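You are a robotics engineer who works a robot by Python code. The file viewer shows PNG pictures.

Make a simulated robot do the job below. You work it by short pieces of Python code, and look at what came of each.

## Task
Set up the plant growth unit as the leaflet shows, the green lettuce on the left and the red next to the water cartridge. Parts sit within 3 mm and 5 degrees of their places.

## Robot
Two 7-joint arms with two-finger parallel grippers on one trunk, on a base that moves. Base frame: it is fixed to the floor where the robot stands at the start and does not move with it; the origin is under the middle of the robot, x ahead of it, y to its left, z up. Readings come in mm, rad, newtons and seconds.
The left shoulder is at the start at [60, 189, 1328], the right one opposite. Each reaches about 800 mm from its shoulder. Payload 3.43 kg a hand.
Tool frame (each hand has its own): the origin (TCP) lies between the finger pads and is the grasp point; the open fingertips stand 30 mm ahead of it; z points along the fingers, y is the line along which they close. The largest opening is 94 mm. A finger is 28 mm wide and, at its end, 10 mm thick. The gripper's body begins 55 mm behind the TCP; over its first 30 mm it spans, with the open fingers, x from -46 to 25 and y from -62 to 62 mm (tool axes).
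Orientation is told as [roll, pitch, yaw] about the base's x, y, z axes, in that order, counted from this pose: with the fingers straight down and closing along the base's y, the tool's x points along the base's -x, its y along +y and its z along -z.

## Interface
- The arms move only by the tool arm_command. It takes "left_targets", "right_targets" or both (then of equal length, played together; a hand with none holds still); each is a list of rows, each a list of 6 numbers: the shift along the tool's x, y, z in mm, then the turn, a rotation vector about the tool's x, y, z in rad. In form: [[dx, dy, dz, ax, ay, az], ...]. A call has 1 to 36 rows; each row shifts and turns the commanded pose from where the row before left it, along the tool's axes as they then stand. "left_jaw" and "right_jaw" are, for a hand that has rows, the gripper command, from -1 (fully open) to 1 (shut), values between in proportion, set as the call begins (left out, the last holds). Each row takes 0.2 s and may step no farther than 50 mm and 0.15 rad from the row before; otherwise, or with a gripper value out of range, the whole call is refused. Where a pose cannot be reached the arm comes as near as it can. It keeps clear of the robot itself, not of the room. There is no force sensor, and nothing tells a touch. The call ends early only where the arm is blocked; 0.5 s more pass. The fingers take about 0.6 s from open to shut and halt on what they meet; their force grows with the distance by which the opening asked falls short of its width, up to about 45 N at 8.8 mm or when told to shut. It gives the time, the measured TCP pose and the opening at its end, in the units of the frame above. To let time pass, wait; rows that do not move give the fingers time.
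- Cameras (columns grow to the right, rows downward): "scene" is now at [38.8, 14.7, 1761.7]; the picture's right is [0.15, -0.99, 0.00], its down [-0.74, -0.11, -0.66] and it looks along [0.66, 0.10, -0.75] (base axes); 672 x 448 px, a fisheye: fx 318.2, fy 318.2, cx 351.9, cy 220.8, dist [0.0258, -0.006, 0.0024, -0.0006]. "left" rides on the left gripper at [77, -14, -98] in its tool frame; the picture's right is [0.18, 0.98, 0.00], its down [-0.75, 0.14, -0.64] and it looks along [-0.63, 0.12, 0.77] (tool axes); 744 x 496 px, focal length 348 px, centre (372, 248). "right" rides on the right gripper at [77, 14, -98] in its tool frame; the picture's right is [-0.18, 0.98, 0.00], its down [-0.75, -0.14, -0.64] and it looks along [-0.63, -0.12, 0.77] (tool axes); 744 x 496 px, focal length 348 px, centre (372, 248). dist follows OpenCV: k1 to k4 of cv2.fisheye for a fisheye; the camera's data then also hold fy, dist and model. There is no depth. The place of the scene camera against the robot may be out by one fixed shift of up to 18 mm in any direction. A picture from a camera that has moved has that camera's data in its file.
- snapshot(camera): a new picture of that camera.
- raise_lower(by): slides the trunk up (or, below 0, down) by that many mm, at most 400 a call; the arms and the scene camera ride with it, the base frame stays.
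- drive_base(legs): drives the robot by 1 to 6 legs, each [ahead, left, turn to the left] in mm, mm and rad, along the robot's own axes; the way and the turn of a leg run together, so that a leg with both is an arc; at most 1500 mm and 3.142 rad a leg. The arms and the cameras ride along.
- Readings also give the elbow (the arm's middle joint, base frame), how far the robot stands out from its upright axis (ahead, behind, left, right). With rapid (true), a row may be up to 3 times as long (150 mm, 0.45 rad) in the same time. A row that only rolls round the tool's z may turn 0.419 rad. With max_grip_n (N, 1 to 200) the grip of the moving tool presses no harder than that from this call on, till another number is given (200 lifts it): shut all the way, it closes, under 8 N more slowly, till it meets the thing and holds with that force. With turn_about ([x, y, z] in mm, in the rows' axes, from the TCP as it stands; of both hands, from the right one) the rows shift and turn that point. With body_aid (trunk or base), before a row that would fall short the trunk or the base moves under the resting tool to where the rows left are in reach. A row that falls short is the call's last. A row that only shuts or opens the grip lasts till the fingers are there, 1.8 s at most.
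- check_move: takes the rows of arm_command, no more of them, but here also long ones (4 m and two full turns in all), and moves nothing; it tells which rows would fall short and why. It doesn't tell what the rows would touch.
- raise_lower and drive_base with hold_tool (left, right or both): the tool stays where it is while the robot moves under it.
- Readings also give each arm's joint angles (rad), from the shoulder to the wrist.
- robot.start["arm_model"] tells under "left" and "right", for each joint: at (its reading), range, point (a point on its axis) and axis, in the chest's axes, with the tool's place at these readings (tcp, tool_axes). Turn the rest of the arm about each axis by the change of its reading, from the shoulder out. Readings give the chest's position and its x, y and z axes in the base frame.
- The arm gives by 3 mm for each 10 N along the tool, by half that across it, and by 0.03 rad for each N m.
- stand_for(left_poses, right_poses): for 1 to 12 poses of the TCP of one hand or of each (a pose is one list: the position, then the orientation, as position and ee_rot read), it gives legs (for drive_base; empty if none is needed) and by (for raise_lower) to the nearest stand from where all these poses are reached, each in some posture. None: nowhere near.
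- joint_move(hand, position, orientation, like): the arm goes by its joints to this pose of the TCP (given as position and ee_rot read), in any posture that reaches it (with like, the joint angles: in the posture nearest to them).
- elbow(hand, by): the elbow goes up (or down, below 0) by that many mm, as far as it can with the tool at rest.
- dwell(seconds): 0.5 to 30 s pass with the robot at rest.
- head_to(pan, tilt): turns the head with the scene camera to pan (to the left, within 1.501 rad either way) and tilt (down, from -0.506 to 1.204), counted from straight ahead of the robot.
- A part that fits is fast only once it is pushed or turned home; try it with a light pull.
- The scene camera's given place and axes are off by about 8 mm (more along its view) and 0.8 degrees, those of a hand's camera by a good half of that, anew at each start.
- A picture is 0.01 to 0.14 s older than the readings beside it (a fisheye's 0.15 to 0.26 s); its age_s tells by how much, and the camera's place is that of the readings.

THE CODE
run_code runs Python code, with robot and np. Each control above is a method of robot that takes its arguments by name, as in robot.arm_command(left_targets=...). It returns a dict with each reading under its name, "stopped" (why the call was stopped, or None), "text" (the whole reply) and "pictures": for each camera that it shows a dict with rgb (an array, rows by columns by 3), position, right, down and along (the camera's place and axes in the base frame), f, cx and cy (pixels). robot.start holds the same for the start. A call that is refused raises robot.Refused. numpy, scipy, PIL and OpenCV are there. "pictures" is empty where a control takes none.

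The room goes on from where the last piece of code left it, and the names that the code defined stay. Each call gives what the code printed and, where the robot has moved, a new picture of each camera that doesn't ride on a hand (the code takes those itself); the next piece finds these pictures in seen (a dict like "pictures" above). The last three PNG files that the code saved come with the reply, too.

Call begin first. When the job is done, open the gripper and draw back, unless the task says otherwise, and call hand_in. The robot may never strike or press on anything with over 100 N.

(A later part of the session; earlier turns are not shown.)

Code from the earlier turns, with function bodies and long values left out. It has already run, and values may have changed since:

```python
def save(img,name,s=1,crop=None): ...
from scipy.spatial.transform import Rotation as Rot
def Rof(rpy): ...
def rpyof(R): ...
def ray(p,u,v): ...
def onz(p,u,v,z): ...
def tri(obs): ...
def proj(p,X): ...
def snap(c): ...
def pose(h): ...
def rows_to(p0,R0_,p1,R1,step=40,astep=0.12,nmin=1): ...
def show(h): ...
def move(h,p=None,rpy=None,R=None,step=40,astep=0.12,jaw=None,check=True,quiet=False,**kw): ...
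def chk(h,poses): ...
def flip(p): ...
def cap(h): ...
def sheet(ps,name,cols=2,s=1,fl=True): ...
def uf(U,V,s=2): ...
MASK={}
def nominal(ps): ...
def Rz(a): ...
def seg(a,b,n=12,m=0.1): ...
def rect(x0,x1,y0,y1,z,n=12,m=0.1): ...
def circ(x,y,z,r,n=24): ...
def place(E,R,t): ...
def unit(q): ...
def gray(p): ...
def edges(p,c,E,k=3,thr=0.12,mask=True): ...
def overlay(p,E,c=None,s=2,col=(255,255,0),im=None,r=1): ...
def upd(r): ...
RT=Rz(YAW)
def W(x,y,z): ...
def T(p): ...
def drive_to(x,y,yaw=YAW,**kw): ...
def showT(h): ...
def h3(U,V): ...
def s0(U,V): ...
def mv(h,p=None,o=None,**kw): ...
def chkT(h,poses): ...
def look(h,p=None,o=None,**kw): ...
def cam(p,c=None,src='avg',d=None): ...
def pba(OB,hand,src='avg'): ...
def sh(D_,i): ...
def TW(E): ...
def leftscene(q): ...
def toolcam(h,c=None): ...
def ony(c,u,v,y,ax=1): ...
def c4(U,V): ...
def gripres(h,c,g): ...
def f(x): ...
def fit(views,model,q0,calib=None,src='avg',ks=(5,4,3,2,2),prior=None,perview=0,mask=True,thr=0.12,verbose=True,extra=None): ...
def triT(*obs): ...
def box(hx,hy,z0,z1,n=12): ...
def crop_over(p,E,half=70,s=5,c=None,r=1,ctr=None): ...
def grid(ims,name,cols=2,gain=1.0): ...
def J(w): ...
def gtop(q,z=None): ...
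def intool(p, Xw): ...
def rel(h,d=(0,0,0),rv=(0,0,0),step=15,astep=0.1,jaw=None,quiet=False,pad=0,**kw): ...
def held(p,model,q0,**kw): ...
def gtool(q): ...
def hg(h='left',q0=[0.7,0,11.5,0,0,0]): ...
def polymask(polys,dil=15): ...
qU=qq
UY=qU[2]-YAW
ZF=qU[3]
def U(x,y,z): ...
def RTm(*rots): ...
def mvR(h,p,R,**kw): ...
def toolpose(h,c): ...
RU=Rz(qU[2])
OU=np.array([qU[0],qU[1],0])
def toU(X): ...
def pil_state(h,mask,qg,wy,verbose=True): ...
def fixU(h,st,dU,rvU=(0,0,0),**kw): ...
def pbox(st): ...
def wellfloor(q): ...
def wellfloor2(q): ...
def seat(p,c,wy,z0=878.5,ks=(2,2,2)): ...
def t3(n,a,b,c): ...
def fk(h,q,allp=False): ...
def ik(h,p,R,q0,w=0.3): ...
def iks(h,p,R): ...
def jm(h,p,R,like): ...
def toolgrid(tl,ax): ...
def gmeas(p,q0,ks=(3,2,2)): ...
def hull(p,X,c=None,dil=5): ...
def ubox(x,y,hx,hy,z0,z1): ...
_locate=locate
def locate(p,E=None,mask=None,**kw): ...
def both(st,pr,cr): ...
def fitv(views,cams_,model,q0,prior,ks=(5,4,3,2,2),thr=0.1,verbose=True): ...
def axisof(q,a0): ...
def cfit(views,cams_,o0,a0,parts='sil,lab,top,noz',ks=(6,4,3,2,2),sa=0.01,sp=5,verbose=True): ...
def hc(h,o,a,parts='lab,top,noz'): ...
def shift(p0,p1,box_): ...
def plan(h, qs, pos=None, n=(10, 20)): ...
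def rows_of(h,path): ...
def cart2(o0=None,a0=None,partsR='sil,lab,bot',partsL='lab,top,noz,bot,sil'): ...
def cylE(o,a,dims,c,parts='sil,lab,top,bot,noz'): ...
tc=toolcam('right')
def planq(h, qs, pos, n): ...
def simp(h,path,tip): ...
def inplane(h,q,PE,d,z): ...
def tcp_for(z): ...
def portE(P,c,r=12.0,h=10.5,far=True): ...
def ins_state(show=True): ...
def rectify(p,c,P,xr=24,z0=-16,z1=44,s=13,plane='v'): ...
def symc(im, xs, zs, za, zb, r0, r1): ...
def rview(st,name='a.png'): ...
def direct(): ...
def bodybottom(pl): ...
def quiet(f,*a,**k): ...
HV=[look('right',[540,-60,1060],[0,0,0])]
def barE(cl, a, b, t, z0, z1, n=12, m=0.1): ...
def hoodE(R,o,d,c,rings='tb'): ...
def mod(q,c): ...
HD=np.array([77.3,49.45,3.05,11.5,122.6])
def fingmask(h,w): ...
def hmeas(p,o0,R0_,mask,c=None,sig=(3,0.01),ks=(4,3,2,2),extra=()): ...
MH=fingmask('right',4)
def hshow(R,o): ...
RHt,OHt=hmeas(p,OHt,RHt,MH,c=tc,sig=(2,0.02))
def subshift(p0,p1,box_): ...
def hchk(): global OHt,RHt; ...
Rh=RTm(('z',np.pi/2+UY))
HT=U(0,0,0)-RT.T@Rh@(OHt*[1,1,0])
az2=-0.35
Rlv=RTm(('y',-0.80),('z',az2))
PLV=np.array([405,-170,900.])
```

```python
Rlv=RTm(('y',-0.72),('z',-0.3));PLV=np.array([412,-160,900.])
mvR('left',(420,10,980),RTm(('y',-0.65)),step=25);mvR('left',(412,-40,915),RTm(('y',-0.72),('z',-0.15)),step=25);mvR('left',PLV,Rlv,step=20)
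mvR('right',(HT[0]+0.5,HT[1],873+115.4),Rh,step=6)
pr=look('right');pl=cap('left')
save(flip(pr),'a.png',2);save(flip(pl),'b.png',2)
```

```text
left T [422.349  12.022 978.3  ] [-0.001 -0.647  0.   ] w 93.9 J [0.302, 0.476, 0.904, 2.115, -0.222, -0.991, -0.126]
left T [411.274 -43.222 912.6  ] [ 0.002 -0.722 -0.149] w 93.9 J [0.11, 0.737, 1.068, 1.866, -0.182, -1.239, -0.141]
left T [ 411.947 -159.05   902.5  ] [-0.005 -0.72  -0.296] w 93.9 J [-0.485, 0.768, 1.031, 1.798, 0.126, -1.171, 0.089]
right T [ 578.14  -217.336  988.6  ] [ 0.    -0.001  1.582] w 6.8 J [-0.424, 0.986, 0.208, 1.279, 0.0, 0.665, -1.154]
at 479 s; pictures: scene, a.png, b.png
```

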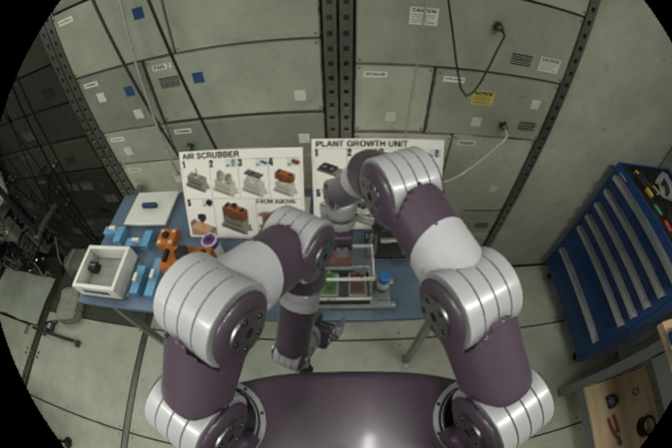

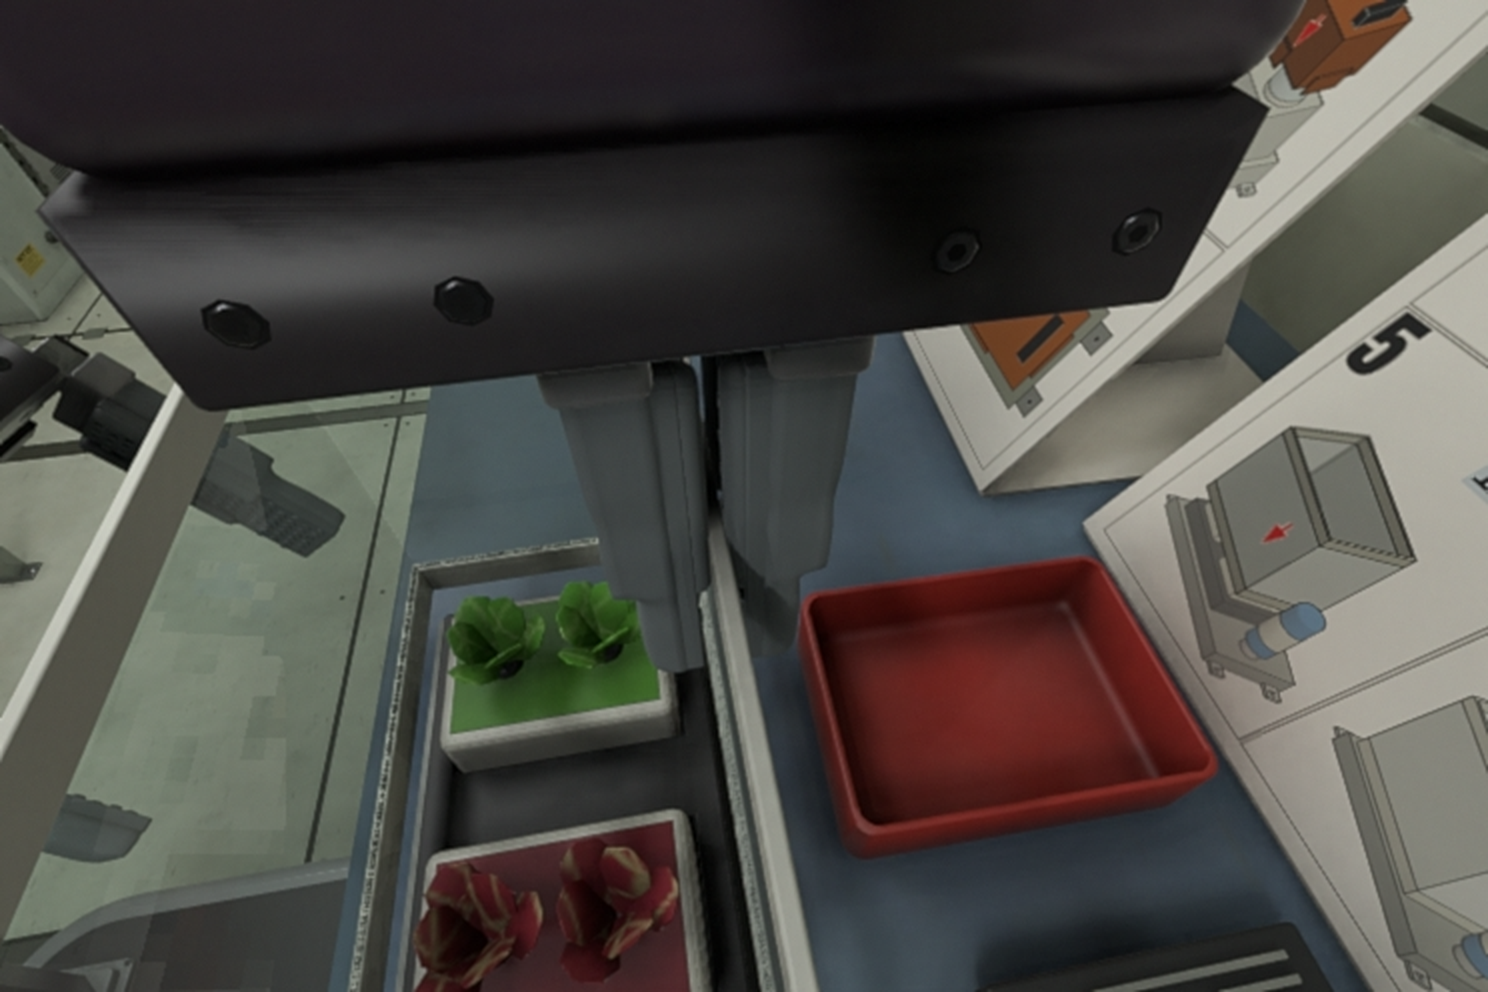

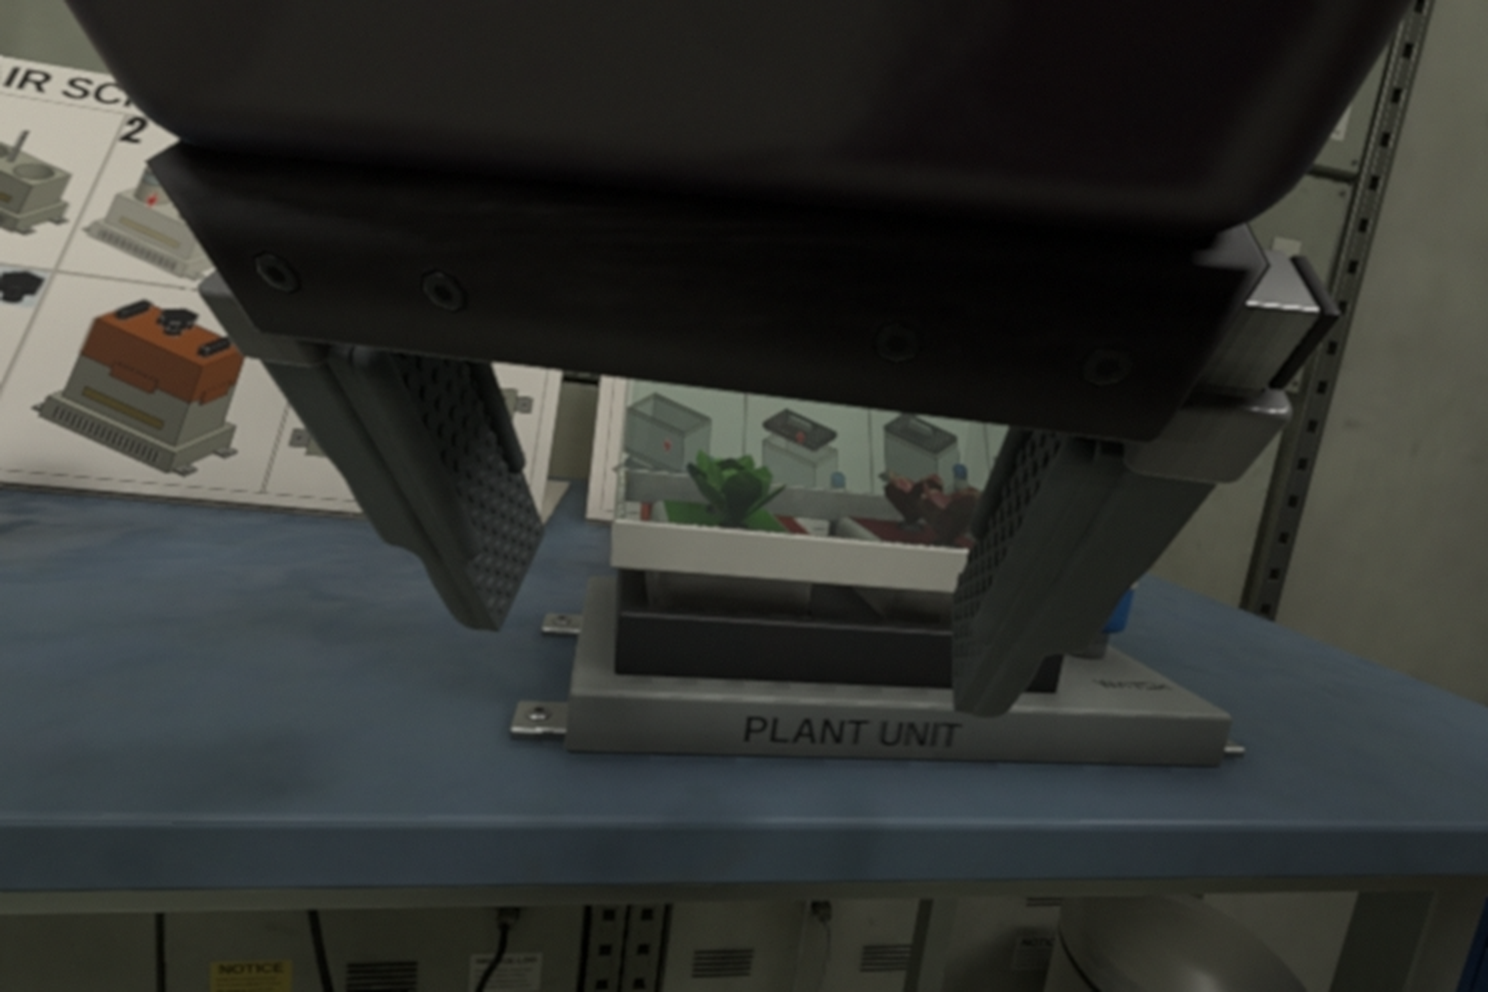

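```python
c0=locate(HV[0]);qg_,Eg=seat(HV[0],c0,qU[8]);qr_,Er=seat(HV[0],c0,-qU[8])
def UE(*segs): return place(np.vstack(segs),RU,OU)
ox,oy=qU[4],qU[5]
EL=UE(seg((-ox,-oy,840),(-ox,oy,840),24,.03),seg((-ox,-oy,ZF),(-ox,oy,ZF),24,.03),seg((-ox,oy,840),(-ox,oy,ZF),14,.12),seg((-ox,-oy,840),(-ox,-oy,ZF),8,.12))
ER=np.vstack([Eg,Er,UE(seg((-ox,-oy,ZF),(-ox,oy,ZF),40,.05))])
def hood_state():
    global RHt,OHt
    pr=look('right');pl=cap('left')
    cr=_locate(pr,ER,MH,ks=(3,3,2,2),sig=(1.2,0.002));cl=_locate(pl,EL,MASK['left'],ks=(4,3,2,2),sig=(1.2,0.002))
    tR,RR=toolpose('right',cr);o0=tR+RR@OHt;R0h=RR@RHt
    def Ro(q): return Rot.from_rotvec(q[3:]).as_matrix()@R0h,q[:3]
    a,b,t,hb,H=HD
    def m(q,c):
        R,o=Ro(q)
        if c is cr: return hoodE(R,o,HD,c)
        return place(np.vstack([seg((-a,b,0),(a,b,0),24,.03),seg((a,b,0),(a,b,hb),14,.12),seg((-a,b,0),(-a,b,hb),6,.12)]),R,o)
    pr['mask']=MH;pl['mask']=True
    q=fitv([pr,pl],[cr,cl],m,np.r_[o0,0,0,0],[1.5,1.5,1.5,.006,.006,.006],(3,3,2,2),verbose=False);R,o=Ro(q)
    e=toU(o)-[0,0,ZF];rv=Rot.from_matrix(RU.T@R@Rz(-np.pi/2)).as_rotvec();print('hood bottom rel. frame top',e,'rot',rv,'| in tool',RR.T@(o-tR))
    grid([crop_over(pr,np.vstack([m(q,cr),ER]),133,3,cr,ctr=o+RU@[0,25,0]),crop_over(pl,np.vstack([m(q,cl),EL]),57,7,cl,ctr=o+RU@[-48,58,-5])],'a.png',gain=1.6)
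    return dict(e=e,rv=rv,R=RR,piv=RR.T@(o-tR),pr=pr,pl=pl,cl=cl,cr=cr)
st=hood_state()
```

```text
loc n 30 med 0.09 [ 0.856 -1.408 -0.347 -0.881 -0.672 -0.506]
seat (dx,dy,top z, rot) [  0.999  -1.124 877.559  -0.005  -0.002  -0.002]
seat (dx,dy,top z, rot) [  1.049  -2.13  876.066   0.004  -0.001  -0.001]
 loc n 88 med 0.19 [-0.532  1.344 -3.072  0.049 -0.896 -1.412]
 loc n 54 med 0.17 [-2.27   0.046  1.017 -0.143  0.151 -1.145]
hood bottom rel. frame top [ 0.718 -0.018 12.229] rot [-0.005 -0.013  0.005] | in tool [  0.418  47.027 115.384]
at 480 s; pictures: scene, a.png
```

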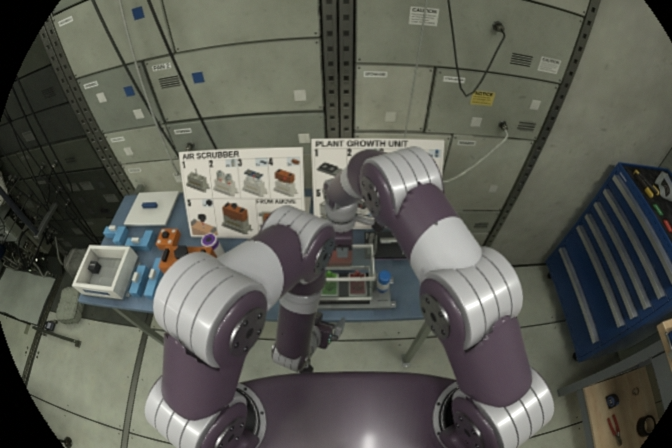

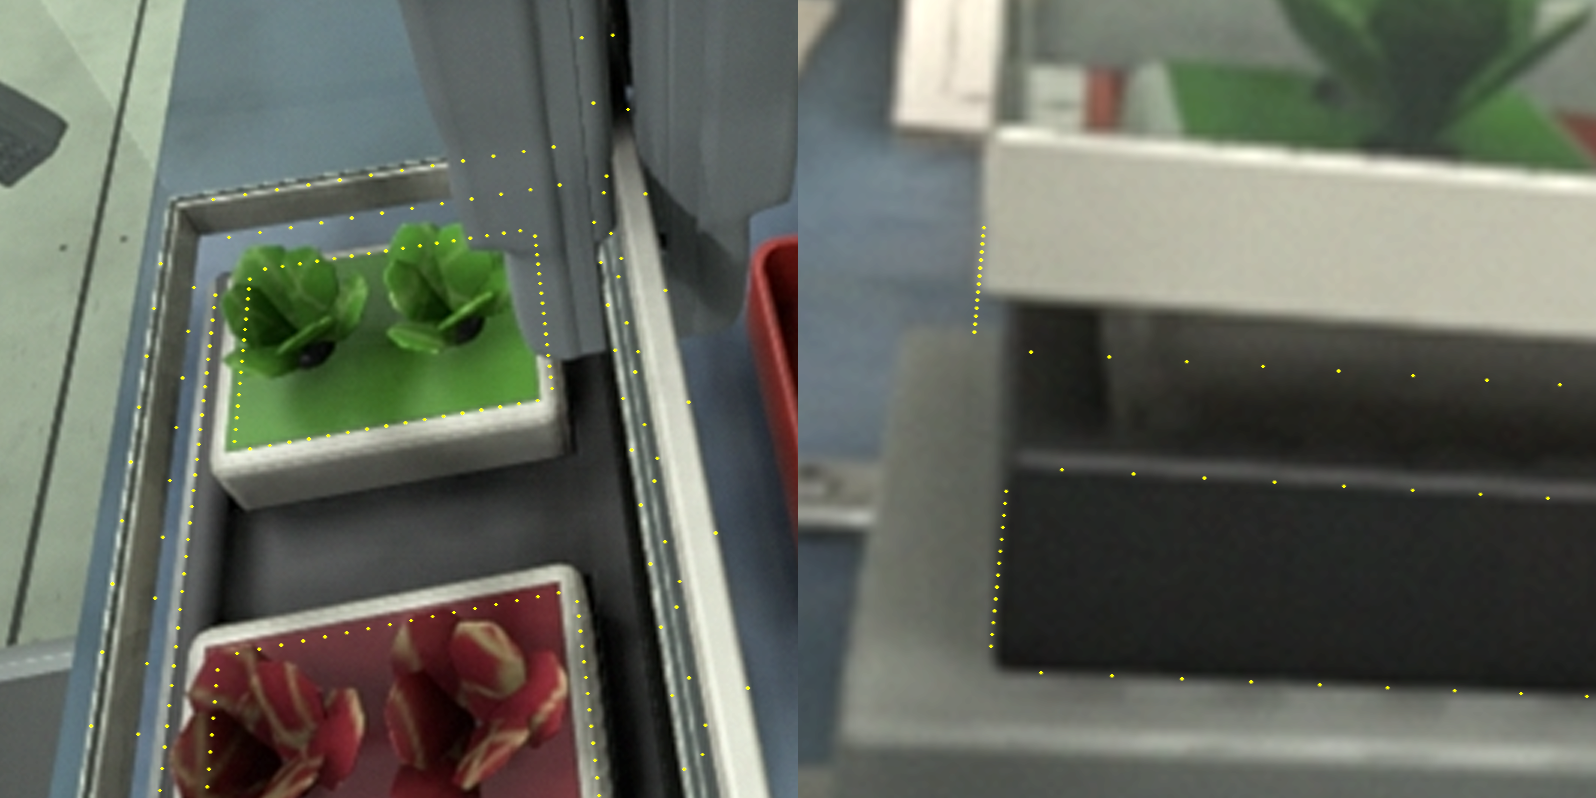

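```python
def ptop(x,y,z=878.3): return place(np.vstack(rect(-31.75,31.75,-20.8,20.8,0,16,0.05)),RU,OU+RU@np.array([x,y,z]))
Eg=ptop(-0.2,qU[8]-0.6);Er=ptop(0.0,-qU[8]-0.6)
ER=np.vstack([Eg,Er,UE(seg((-ox,-oy,ZF),(-ox,oy,ZF),40,.05))])
def hood_state(ks=(7,4,3,2,2)):
    pr=look('right');pl=cap('left')
    cr=_locate(pr,ER,MH,ks=(3,2,2),sig=(0.9,0.0015));cl=_locate(pl,EL,MASK['left'],ks=(4,3,2,2),sig=(0.9,0.0015))
    tR,RR=toolpose('right',cr);o0=tR+RR@OHt;R0h=RR@RHt
    def Ro(q): return Rot.from_rotvec(q[3:]).as_matrix()@R0h,q[:3]
    a,b,t,hb,H=HD
    def m(q,c):
        R,o=Ro(q)
        if c is cr: return hoodE(R,o,HD,c)
        return place(np.vstack([seg((-a,b,0),(a,b,0),24,.03),seg((-a,b,0),(-a,b,hb),14,.12)]),R,o)
    pr['mask']=MH;pl['mask']=True
    q=fitv([pr,pl],[cr,cl],m,np.r_[o0,0,0,0],[1.5,1.5,1.5,.006,.006,.006],ks,verbose=False);R,o=Ro(q)
    e=toU(o)-[0,0,ZF];rv=Rot.from_matrix(RU.T@R@Rz(-np.pi/2)).as_rotvec();print('hood bottom rel. frame top',e,'rot',rv,'| in tool',RR.T@(o-tR),'| by right cam only',toU(o0)-[0,0,ZF])
    grid([crop_over(pr,np.vstack([m(q,cr),ER]),133,3,cr,ctr=o+RU@[0,25,0]),crop_over(pl,np.vstack([m(q,cl),EL]),57,7,cl,ctr=o+RU@[-48,58,-5])],'a.png',gain=1.6)
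    return dict(e=e,rv=rv,R=RR,piv=RR.T@(o-tR),pr=pr,pl=pl,cl=cl,cr=cr)
print(RU.T@toolpose('right',cam(pr))[1]@RHt)
st=hood_state((3,3,2,2))
```

```text
[[-0.004 -1.    -0.011]
 [ 1.    -0.004  0.004]
 [-0.004 -0.011  1.   ]]
 loc n 106 med 0.19 [ 1.28   0.103  0.822  0.173 -0.009  0.568]
 loc n 53 med 0.27 [-1.25  -0.276  0.572 -0.083  0.107 -0.716]
hood bottom rel. frame top [ 1.96   0.366 15.678] rot [-0.001 -0.009  0.007] | in tool [ -0.914  47.466 115.861] | by right cam only [ 2.334 -0.137 16.05 ]
at 480 s; pictures: scene, a.png
```

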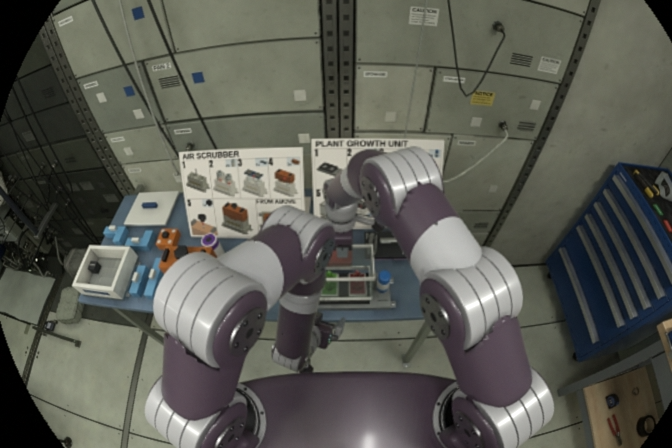

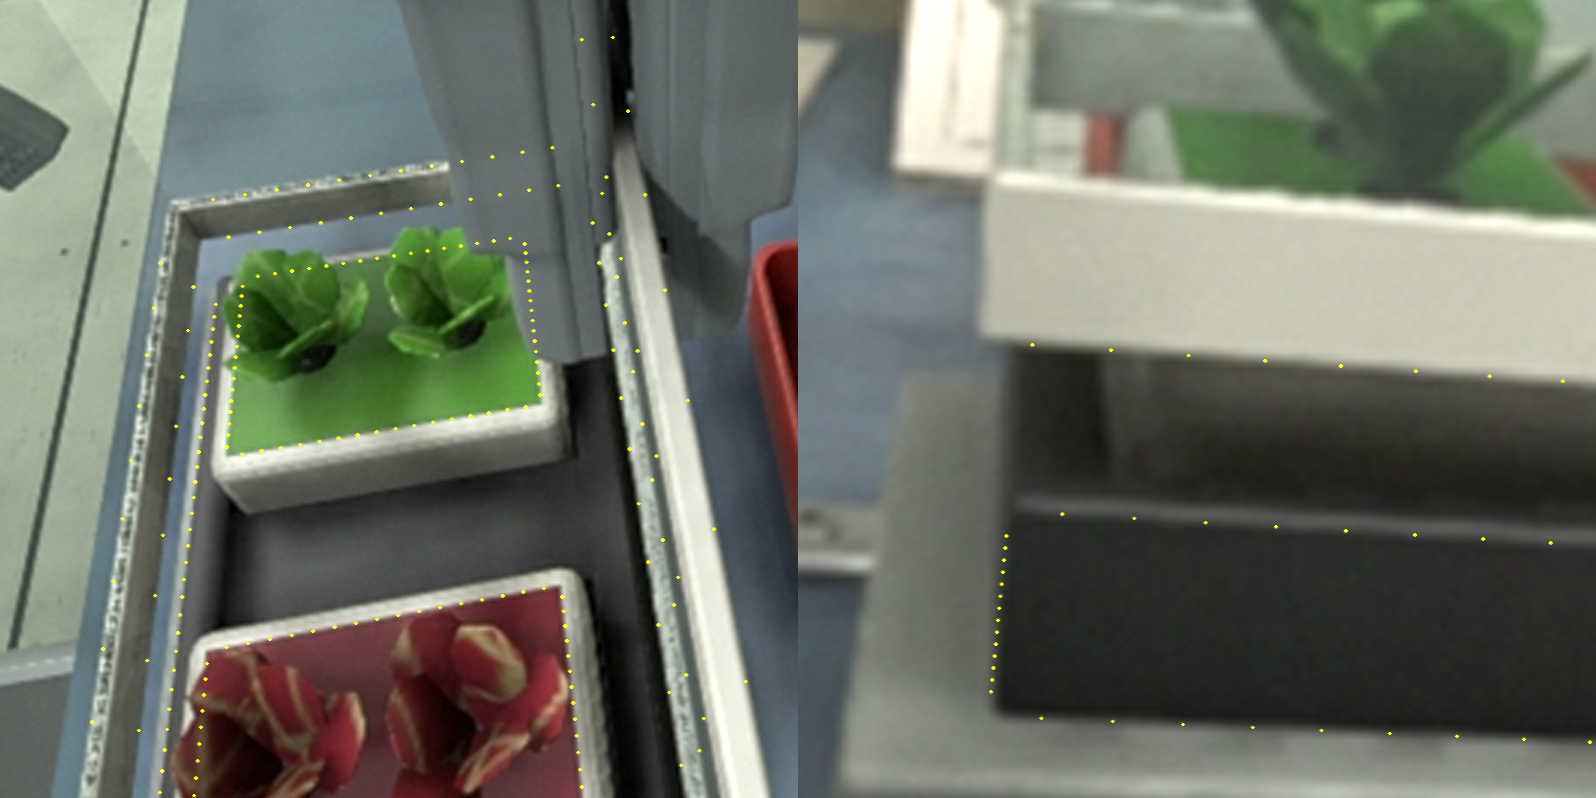

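```python
def hood_state(ks=(4,3,2,2)):
    pr=look('right');pl=cap('left')
    cr=_locate(pr,ER,MH,ks=(3,2,2),sig=(0.9,0.0015));cl=_locate(pl,EL,MASK['left'],ks=(4,3,2,2),sig=(0.9,0.0015)) if USE_EL else CL_FIX
    tR,RR=toolpose('right',cr);o0=tR+RR@OHt;R0h=RR@RHt
    def Ro(q): return Rot.from_rotvec(q[3:]).as_matrix()@R0h,q[:3]
    a,b,t,hb,H=HD
    def m(q,c):
        R,o=Ro(q)
        if c is cr: return hoodE(R,o,HD,c)
        return place(np.vstack([seg((-a,b,0),(a,b,0),24,.03),seg((a,b,0),(a,b,hb),14,.12)]),R,o)
    pr['mask']=MH;pl['mask']=True
    q=fitv([pr,pl],[cr,cl],m,np.r_[o0,0,0,0],[1.5,1.5,1.5,.006,.006,.006],ks,verbose=False);R,o=Ro(q)
    e=toU(o)-[0,0,ZF];rv=Rot.from_matrix(RU.T@R@Rz(-np.pi/2)).as_rotvec();print('hood bottom rel. frame top',e,'rot',rv,'| in tool',RR.T@(o-tR),'| by right cam only',toU(o0)-[0,0,ZF])
    grid([crop_over(pr,np.vstack([m(q,cr),ER]),133,3,cr,ctr=o+RU@[0,25,0]),crop_over(pl,np.vstack([m(q,cl),EL]),57,7,cl,ctr=o+RU@[-48,58,-5])],'a.png',gain=1.6)
    return dict(e=e,rv=rv,R=RR,piv=RR.T@(o-tR),pr=pr,pl=pl,cl=cl,cr=cr)
USE_EL=True
st=hood_state()
fixU('right',st,[-0.8*st['e'][0],-0.7*st['e'][1],-7],-0.8*st['rv'],step=3,turn_about=[float(x) for x in st['piv']])
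st=hood_state()
fixU('right',st,[-0.6*st['e'][0],-0.6*st['e'][1],3.5-st['e'][2]],-0.5*st['rv'],step=2,turn_about=[float(x) for x in st['piv']])
st=hood_state()
```

```text
loc n 104 med 0.19 [ 1.274  0.096  0.826  0.193 -0.046  0.529]
 loc n 53 med 0.27 [-1.243 -0.243  0.578 -0.059  0.099 -0.706]
hood bottom rel. frame top [ 2.255  0.225 15.751] rot [-0.001 -0.011  0.007] | in tool [ -0.769  47.177 115.793] | by right cam only [ 2.34  -0.134 16.055]
right T [ 576.122 -216.029  981.   ] [ 0.003 -0.001  1.575] w 6.8 J [-0.424, 1.002, 0.213, 1.271, 0.003, 0.658, -1.148]
 loc n 103 med 0.33 [ 0.492 -1.262  0.913 -0.648  0.968  0.967]
 loc n 46 med 0.29 [ 0.217 -0.656 -0.396 -0.024  0.026 -0.262]
hood bottom rel. frame top [-1.345  0.016  9.   ] rot [-0.012 -0.005  0.003] | in tool [ -0.983  47.496 115.863] | by right cam only [-0.943 -0.558  9.372]
right T [ 578.308 -218.118  975.9  ] [0.012 0.    1.574] w 6.8 J [-0.419, 1.025, 0.208, 1.25, 0.009, 0.667, -1.157]
 loc n 97 med 0.36 [ 0.95  -1.23   1.257 -0.476  0.615  1.072]
 loc n 45 med 0.28 [ 0.118 -0.577 -0.295  0.197 -0.014 -0.332]
hood bottom rel. frame top [ 0.498 -1.056  3.805] rot [-0.011 -0.001  0.003] | in tool [ -1.181  46.997 115.794] | by right cam only [ 0.402 -1.826  4.112]
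at 484 s; pictures: scene, a.png
```

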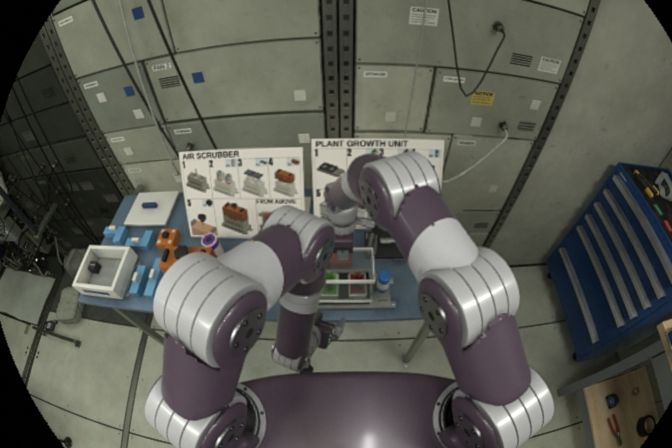

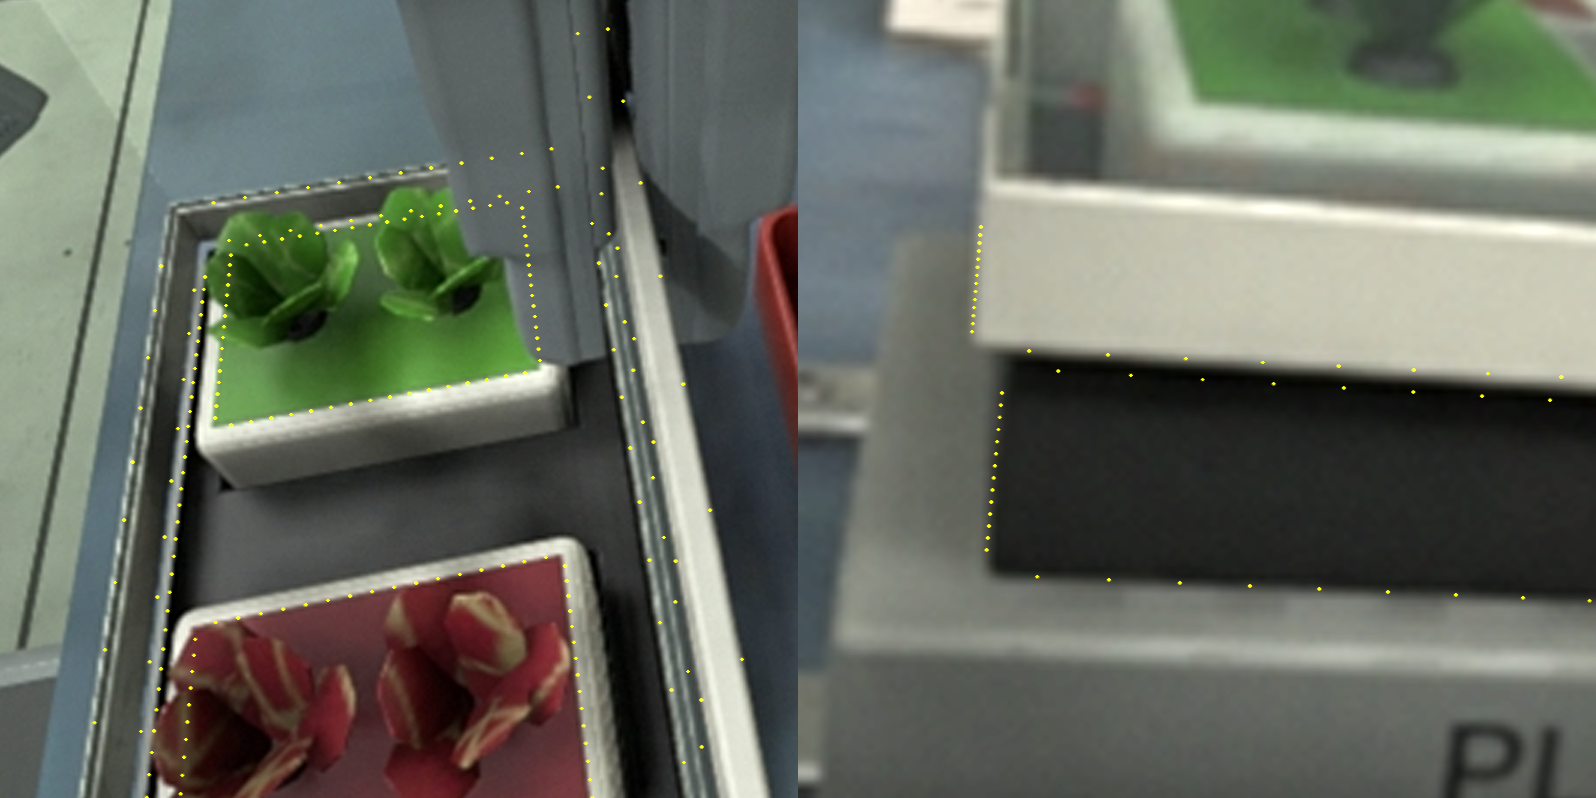

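```python
EL=UE(seg((-ox,-oy,840),(-ox,oy,840),24,.03),seg((-ox,oy,840),(-ox,oy,852),14,.12),seg((-ox,-oy,840),(-ox,-oy,852),8,.12))
fixU('right',st,[-0.25,1.0,-0.5],[0.005,0,-0.001],step=2,turn_about=[float(x) for x in st['piv']])
st=hood_state()
```

```text
right T [ 577.756 -217.929  975.8  ] [ 0.009 -0.01   1.576] w 6.8 J [-0.417, 1.018, 0.213, 1.258, 0.019, 0.654, -1.168]
 loc n 90 med 0.24 [ 0.364 -0.343  0.014 -0.358  0.092  0.185]
 loc n 39 med 0.2 [-1.174 -0.161  0.38  -0.017  0.055 -0.777]
hood bottom rel. frame top [-0.741  0.025  2.629] rot [ 0.005  0.002 -0.003] | in tool [ -0.476  47.411 115.552] | by right cam only [-0.422 -0.044  2.689]
at 484 s; pictures: scene, a.png
```

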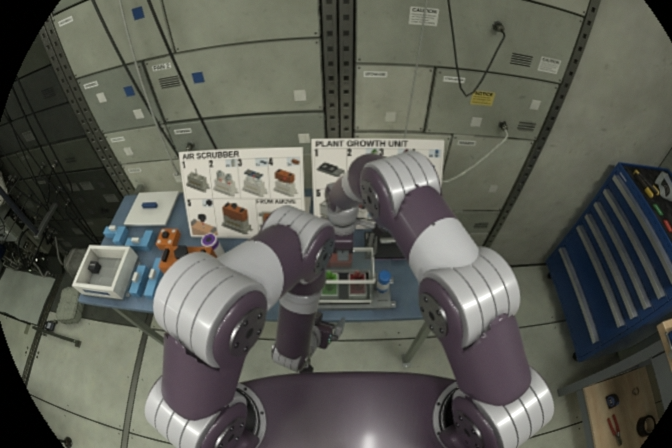

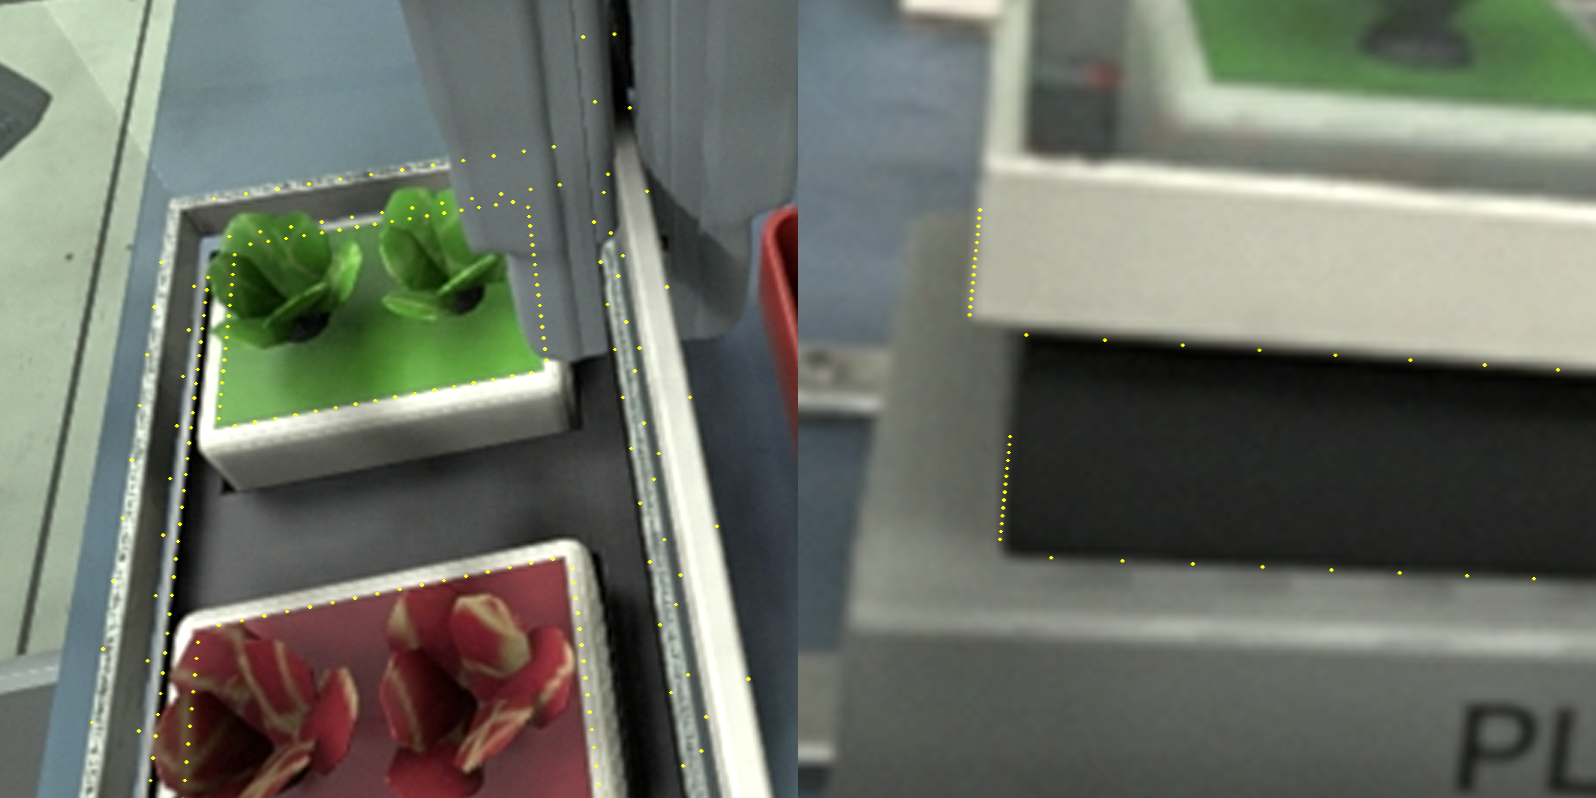

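```python
CL_FIX=st['cl'];USE_EL=False
fixU('right',st,[0.3,0,-6],step=1)
st=hood_state()
```

```text
right T [ 580.159 -215.778  968.2  ] [ 0.011 -0.012  1.575] w 6.8 J [-0.417, 1.044, 0.211, 1.237, 0.019, 0.658, -1.169]
 loc n 90 med 0.21 [ 0.341 -0.378  0.776 -0.31   0.546  0.385]
hood bottom rel. frame top [ 0.624  0.306 -3.492] rot [-0.001  0.007  0.004] | in tool [ -0.835  47.901 115.635] | by right cam only [ 1.432 -0.123 -3.361]
at 487 s; pictures: scene, a.png
```

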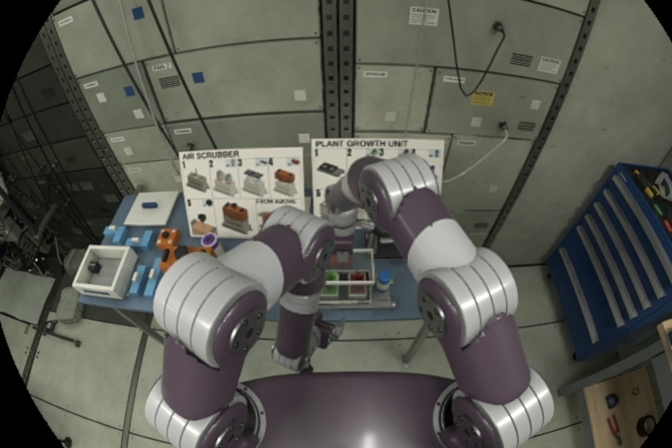

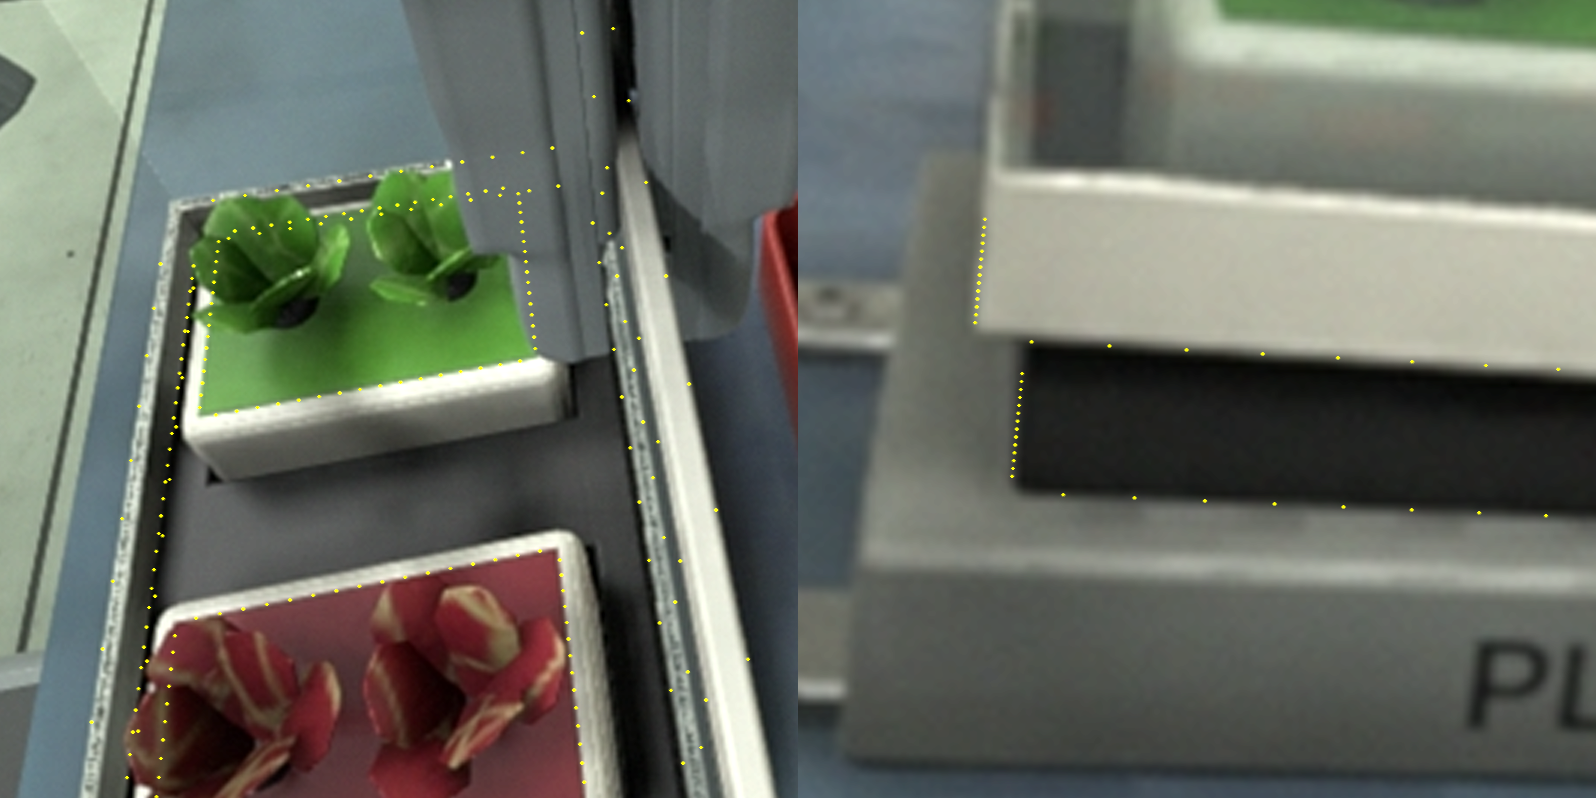

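```python
fixU('right',st,[-0.6,0,-8],step=1.5);st=hood_state()
assert st['e'][2]<-9.5
fixU('right',st,[-0.3*st['e'][0],-0.3*st['e'][1],-18.8-st['e'][2]],step=1.2);st=hood_state()
```

```text
right T [ 578.071 -216.532  960.   ] [ 0.011 -0.01   1.571] w 6.8 J [-0.417, 1.058, 0.216, 1.23, 0.019, 0.642, -1.162]
 loc n 102 med 0.3 [ 0.705 -0.039 -0.387  0.57  -1.579 -0.01 ]
hood bottom rel. frame top [  0.823  -0.221 -12.749] rot [ 0.009  0.002 -0.01 ] | in tool [  0.251  47.197 115.047] | by right cam only [  0.93    0.444 -13.185]
right T [ 578.881 -215.541  954.9  ] [ 0.011 -0.004  1.572] w 6.8 J [-0.419, 1.072, 0.216, 1.222, 0.014, 0.637, -1.157]
 loc n 98 med 0.23 [ 0.584 -1.597  1.239 -0.695  0.201 -0.426]
hood bottom rel. frame top [  0.362  -0.051 -17.151] rot [ 0.002  0.003 -0.006] | in tool [ -0.53   47.173 115.36 ] | by right cam only [  0.439  -0.17  -17.281]
at 491 s; pictures: scene, a.png
```

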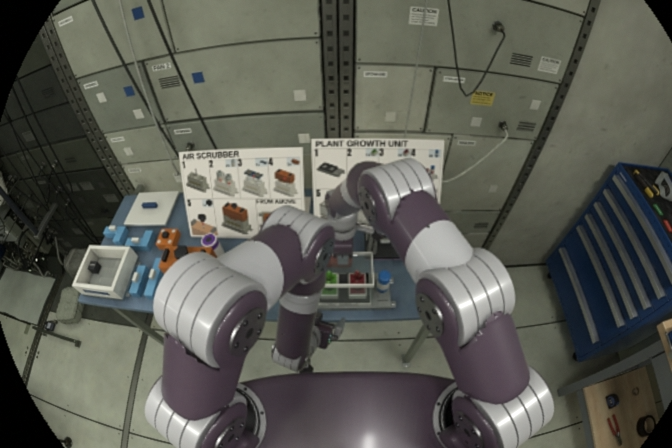

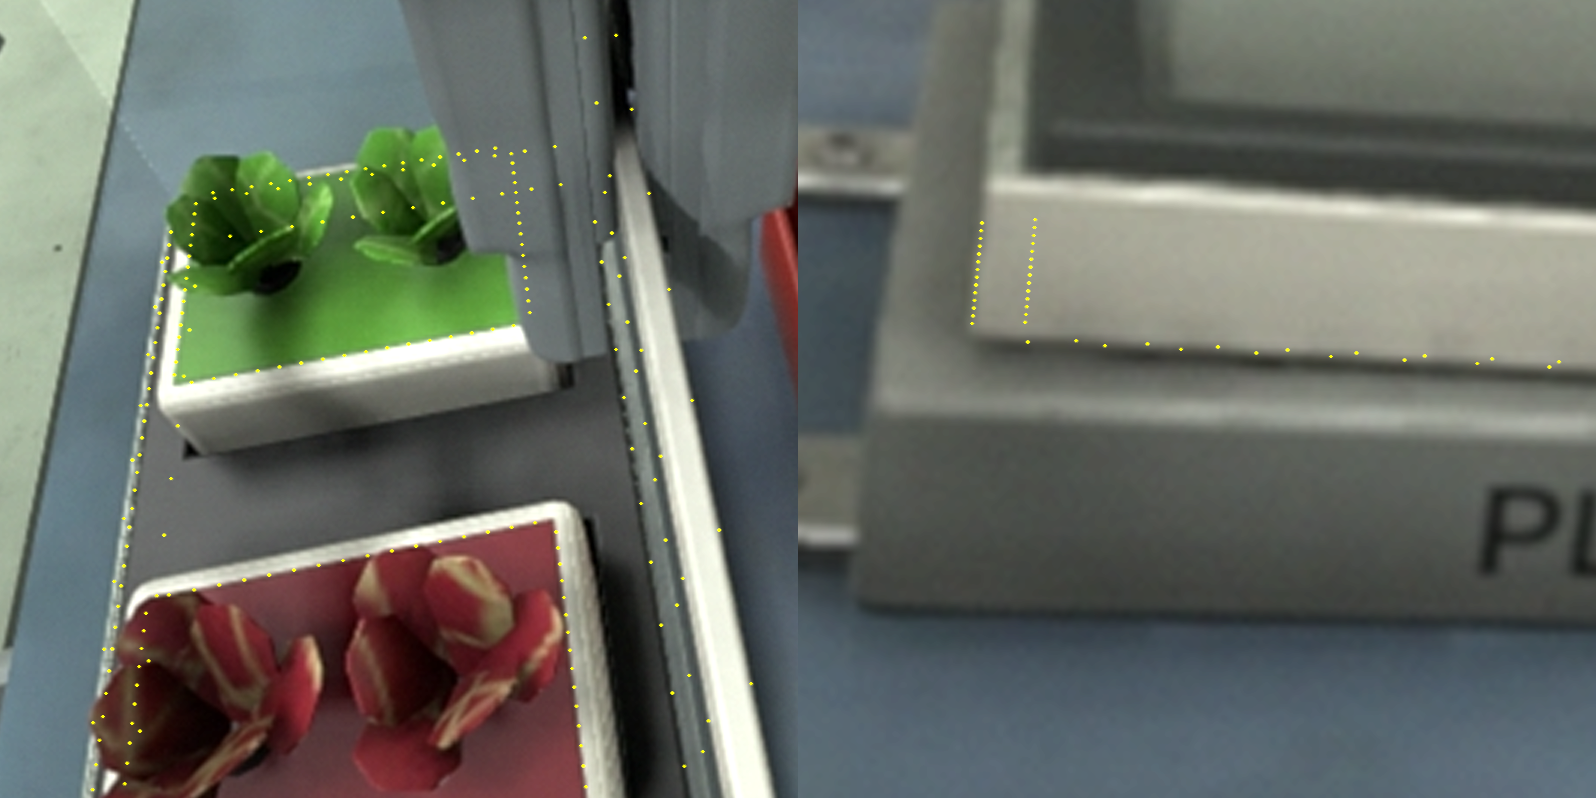

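```python
fixU('right',st,[0,0,-1.8],step=1);st=hood_state()
rel('right',jaw=J(30),max_grip_n=200,pad=4)
rel('right',(0,0,-50),step=6);rel('right',(0,0,-40),step=20,jaw=-1)
pl=look('left');pr=cap('right')
def hood_now(views,cams_):
    Rn=RU@Rz(np.pi/2)
    def Ro(q): return RU@Rot.from_rotvec(q[3:]).as_matrix()@Rz(np.pi/2),OU+RU@q[:3]
    return Ro
grid([crop_over(pl,EL[:1],170,4,CL_FIX,ctr=OU+RU@[-48,0,850])],'a.png',cols=1,gain=1.5);save(flip(pr),'b.png',2)
```

```text
right T [ 578.643 -215.387  954.5  ] [ 0.009 -0.004  1.572] w 6.8 J [-0.419, 1.07, 0.218, 1.223, 0.014, 0.634, -1.157]
 loc n 97 med 0.17 [ 0.534 -1.507  0.709  0.004 -0.695  0.693]
hood bottom rel. frame top [  0.711  -0.405 -17.718] rot [ 0.004 -0.001 -0.009] | in tool [  0.232  46.754 114.906] | by right cam only [  0.372   0.243 -18.294]
right T [ 578.245 -216.393  952.4  ] [ 0.011 -0.014  1.57 ] w 30.1 J [-0.414, 1.072, 0.22, 1.223, 0.026, 0.628, -1.173]
right T [ 577.218 -217.329 1003.3  ] [ 0.009 -0.014  1.57 ] w 30.1 J [-0.414, 0.951, 0.209, 1.292, 0.024, 0.691, -1.171]
right T [ 577.135 -216.937 1043.6  ] [ 0.009 -0.014  1.57 ] w 93.7 J [-0.414, 0.866, 0.192, 1.328, 0.024, 0.757, -1.168]
at 496 s; pictures: scene, a.png, b.png
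```

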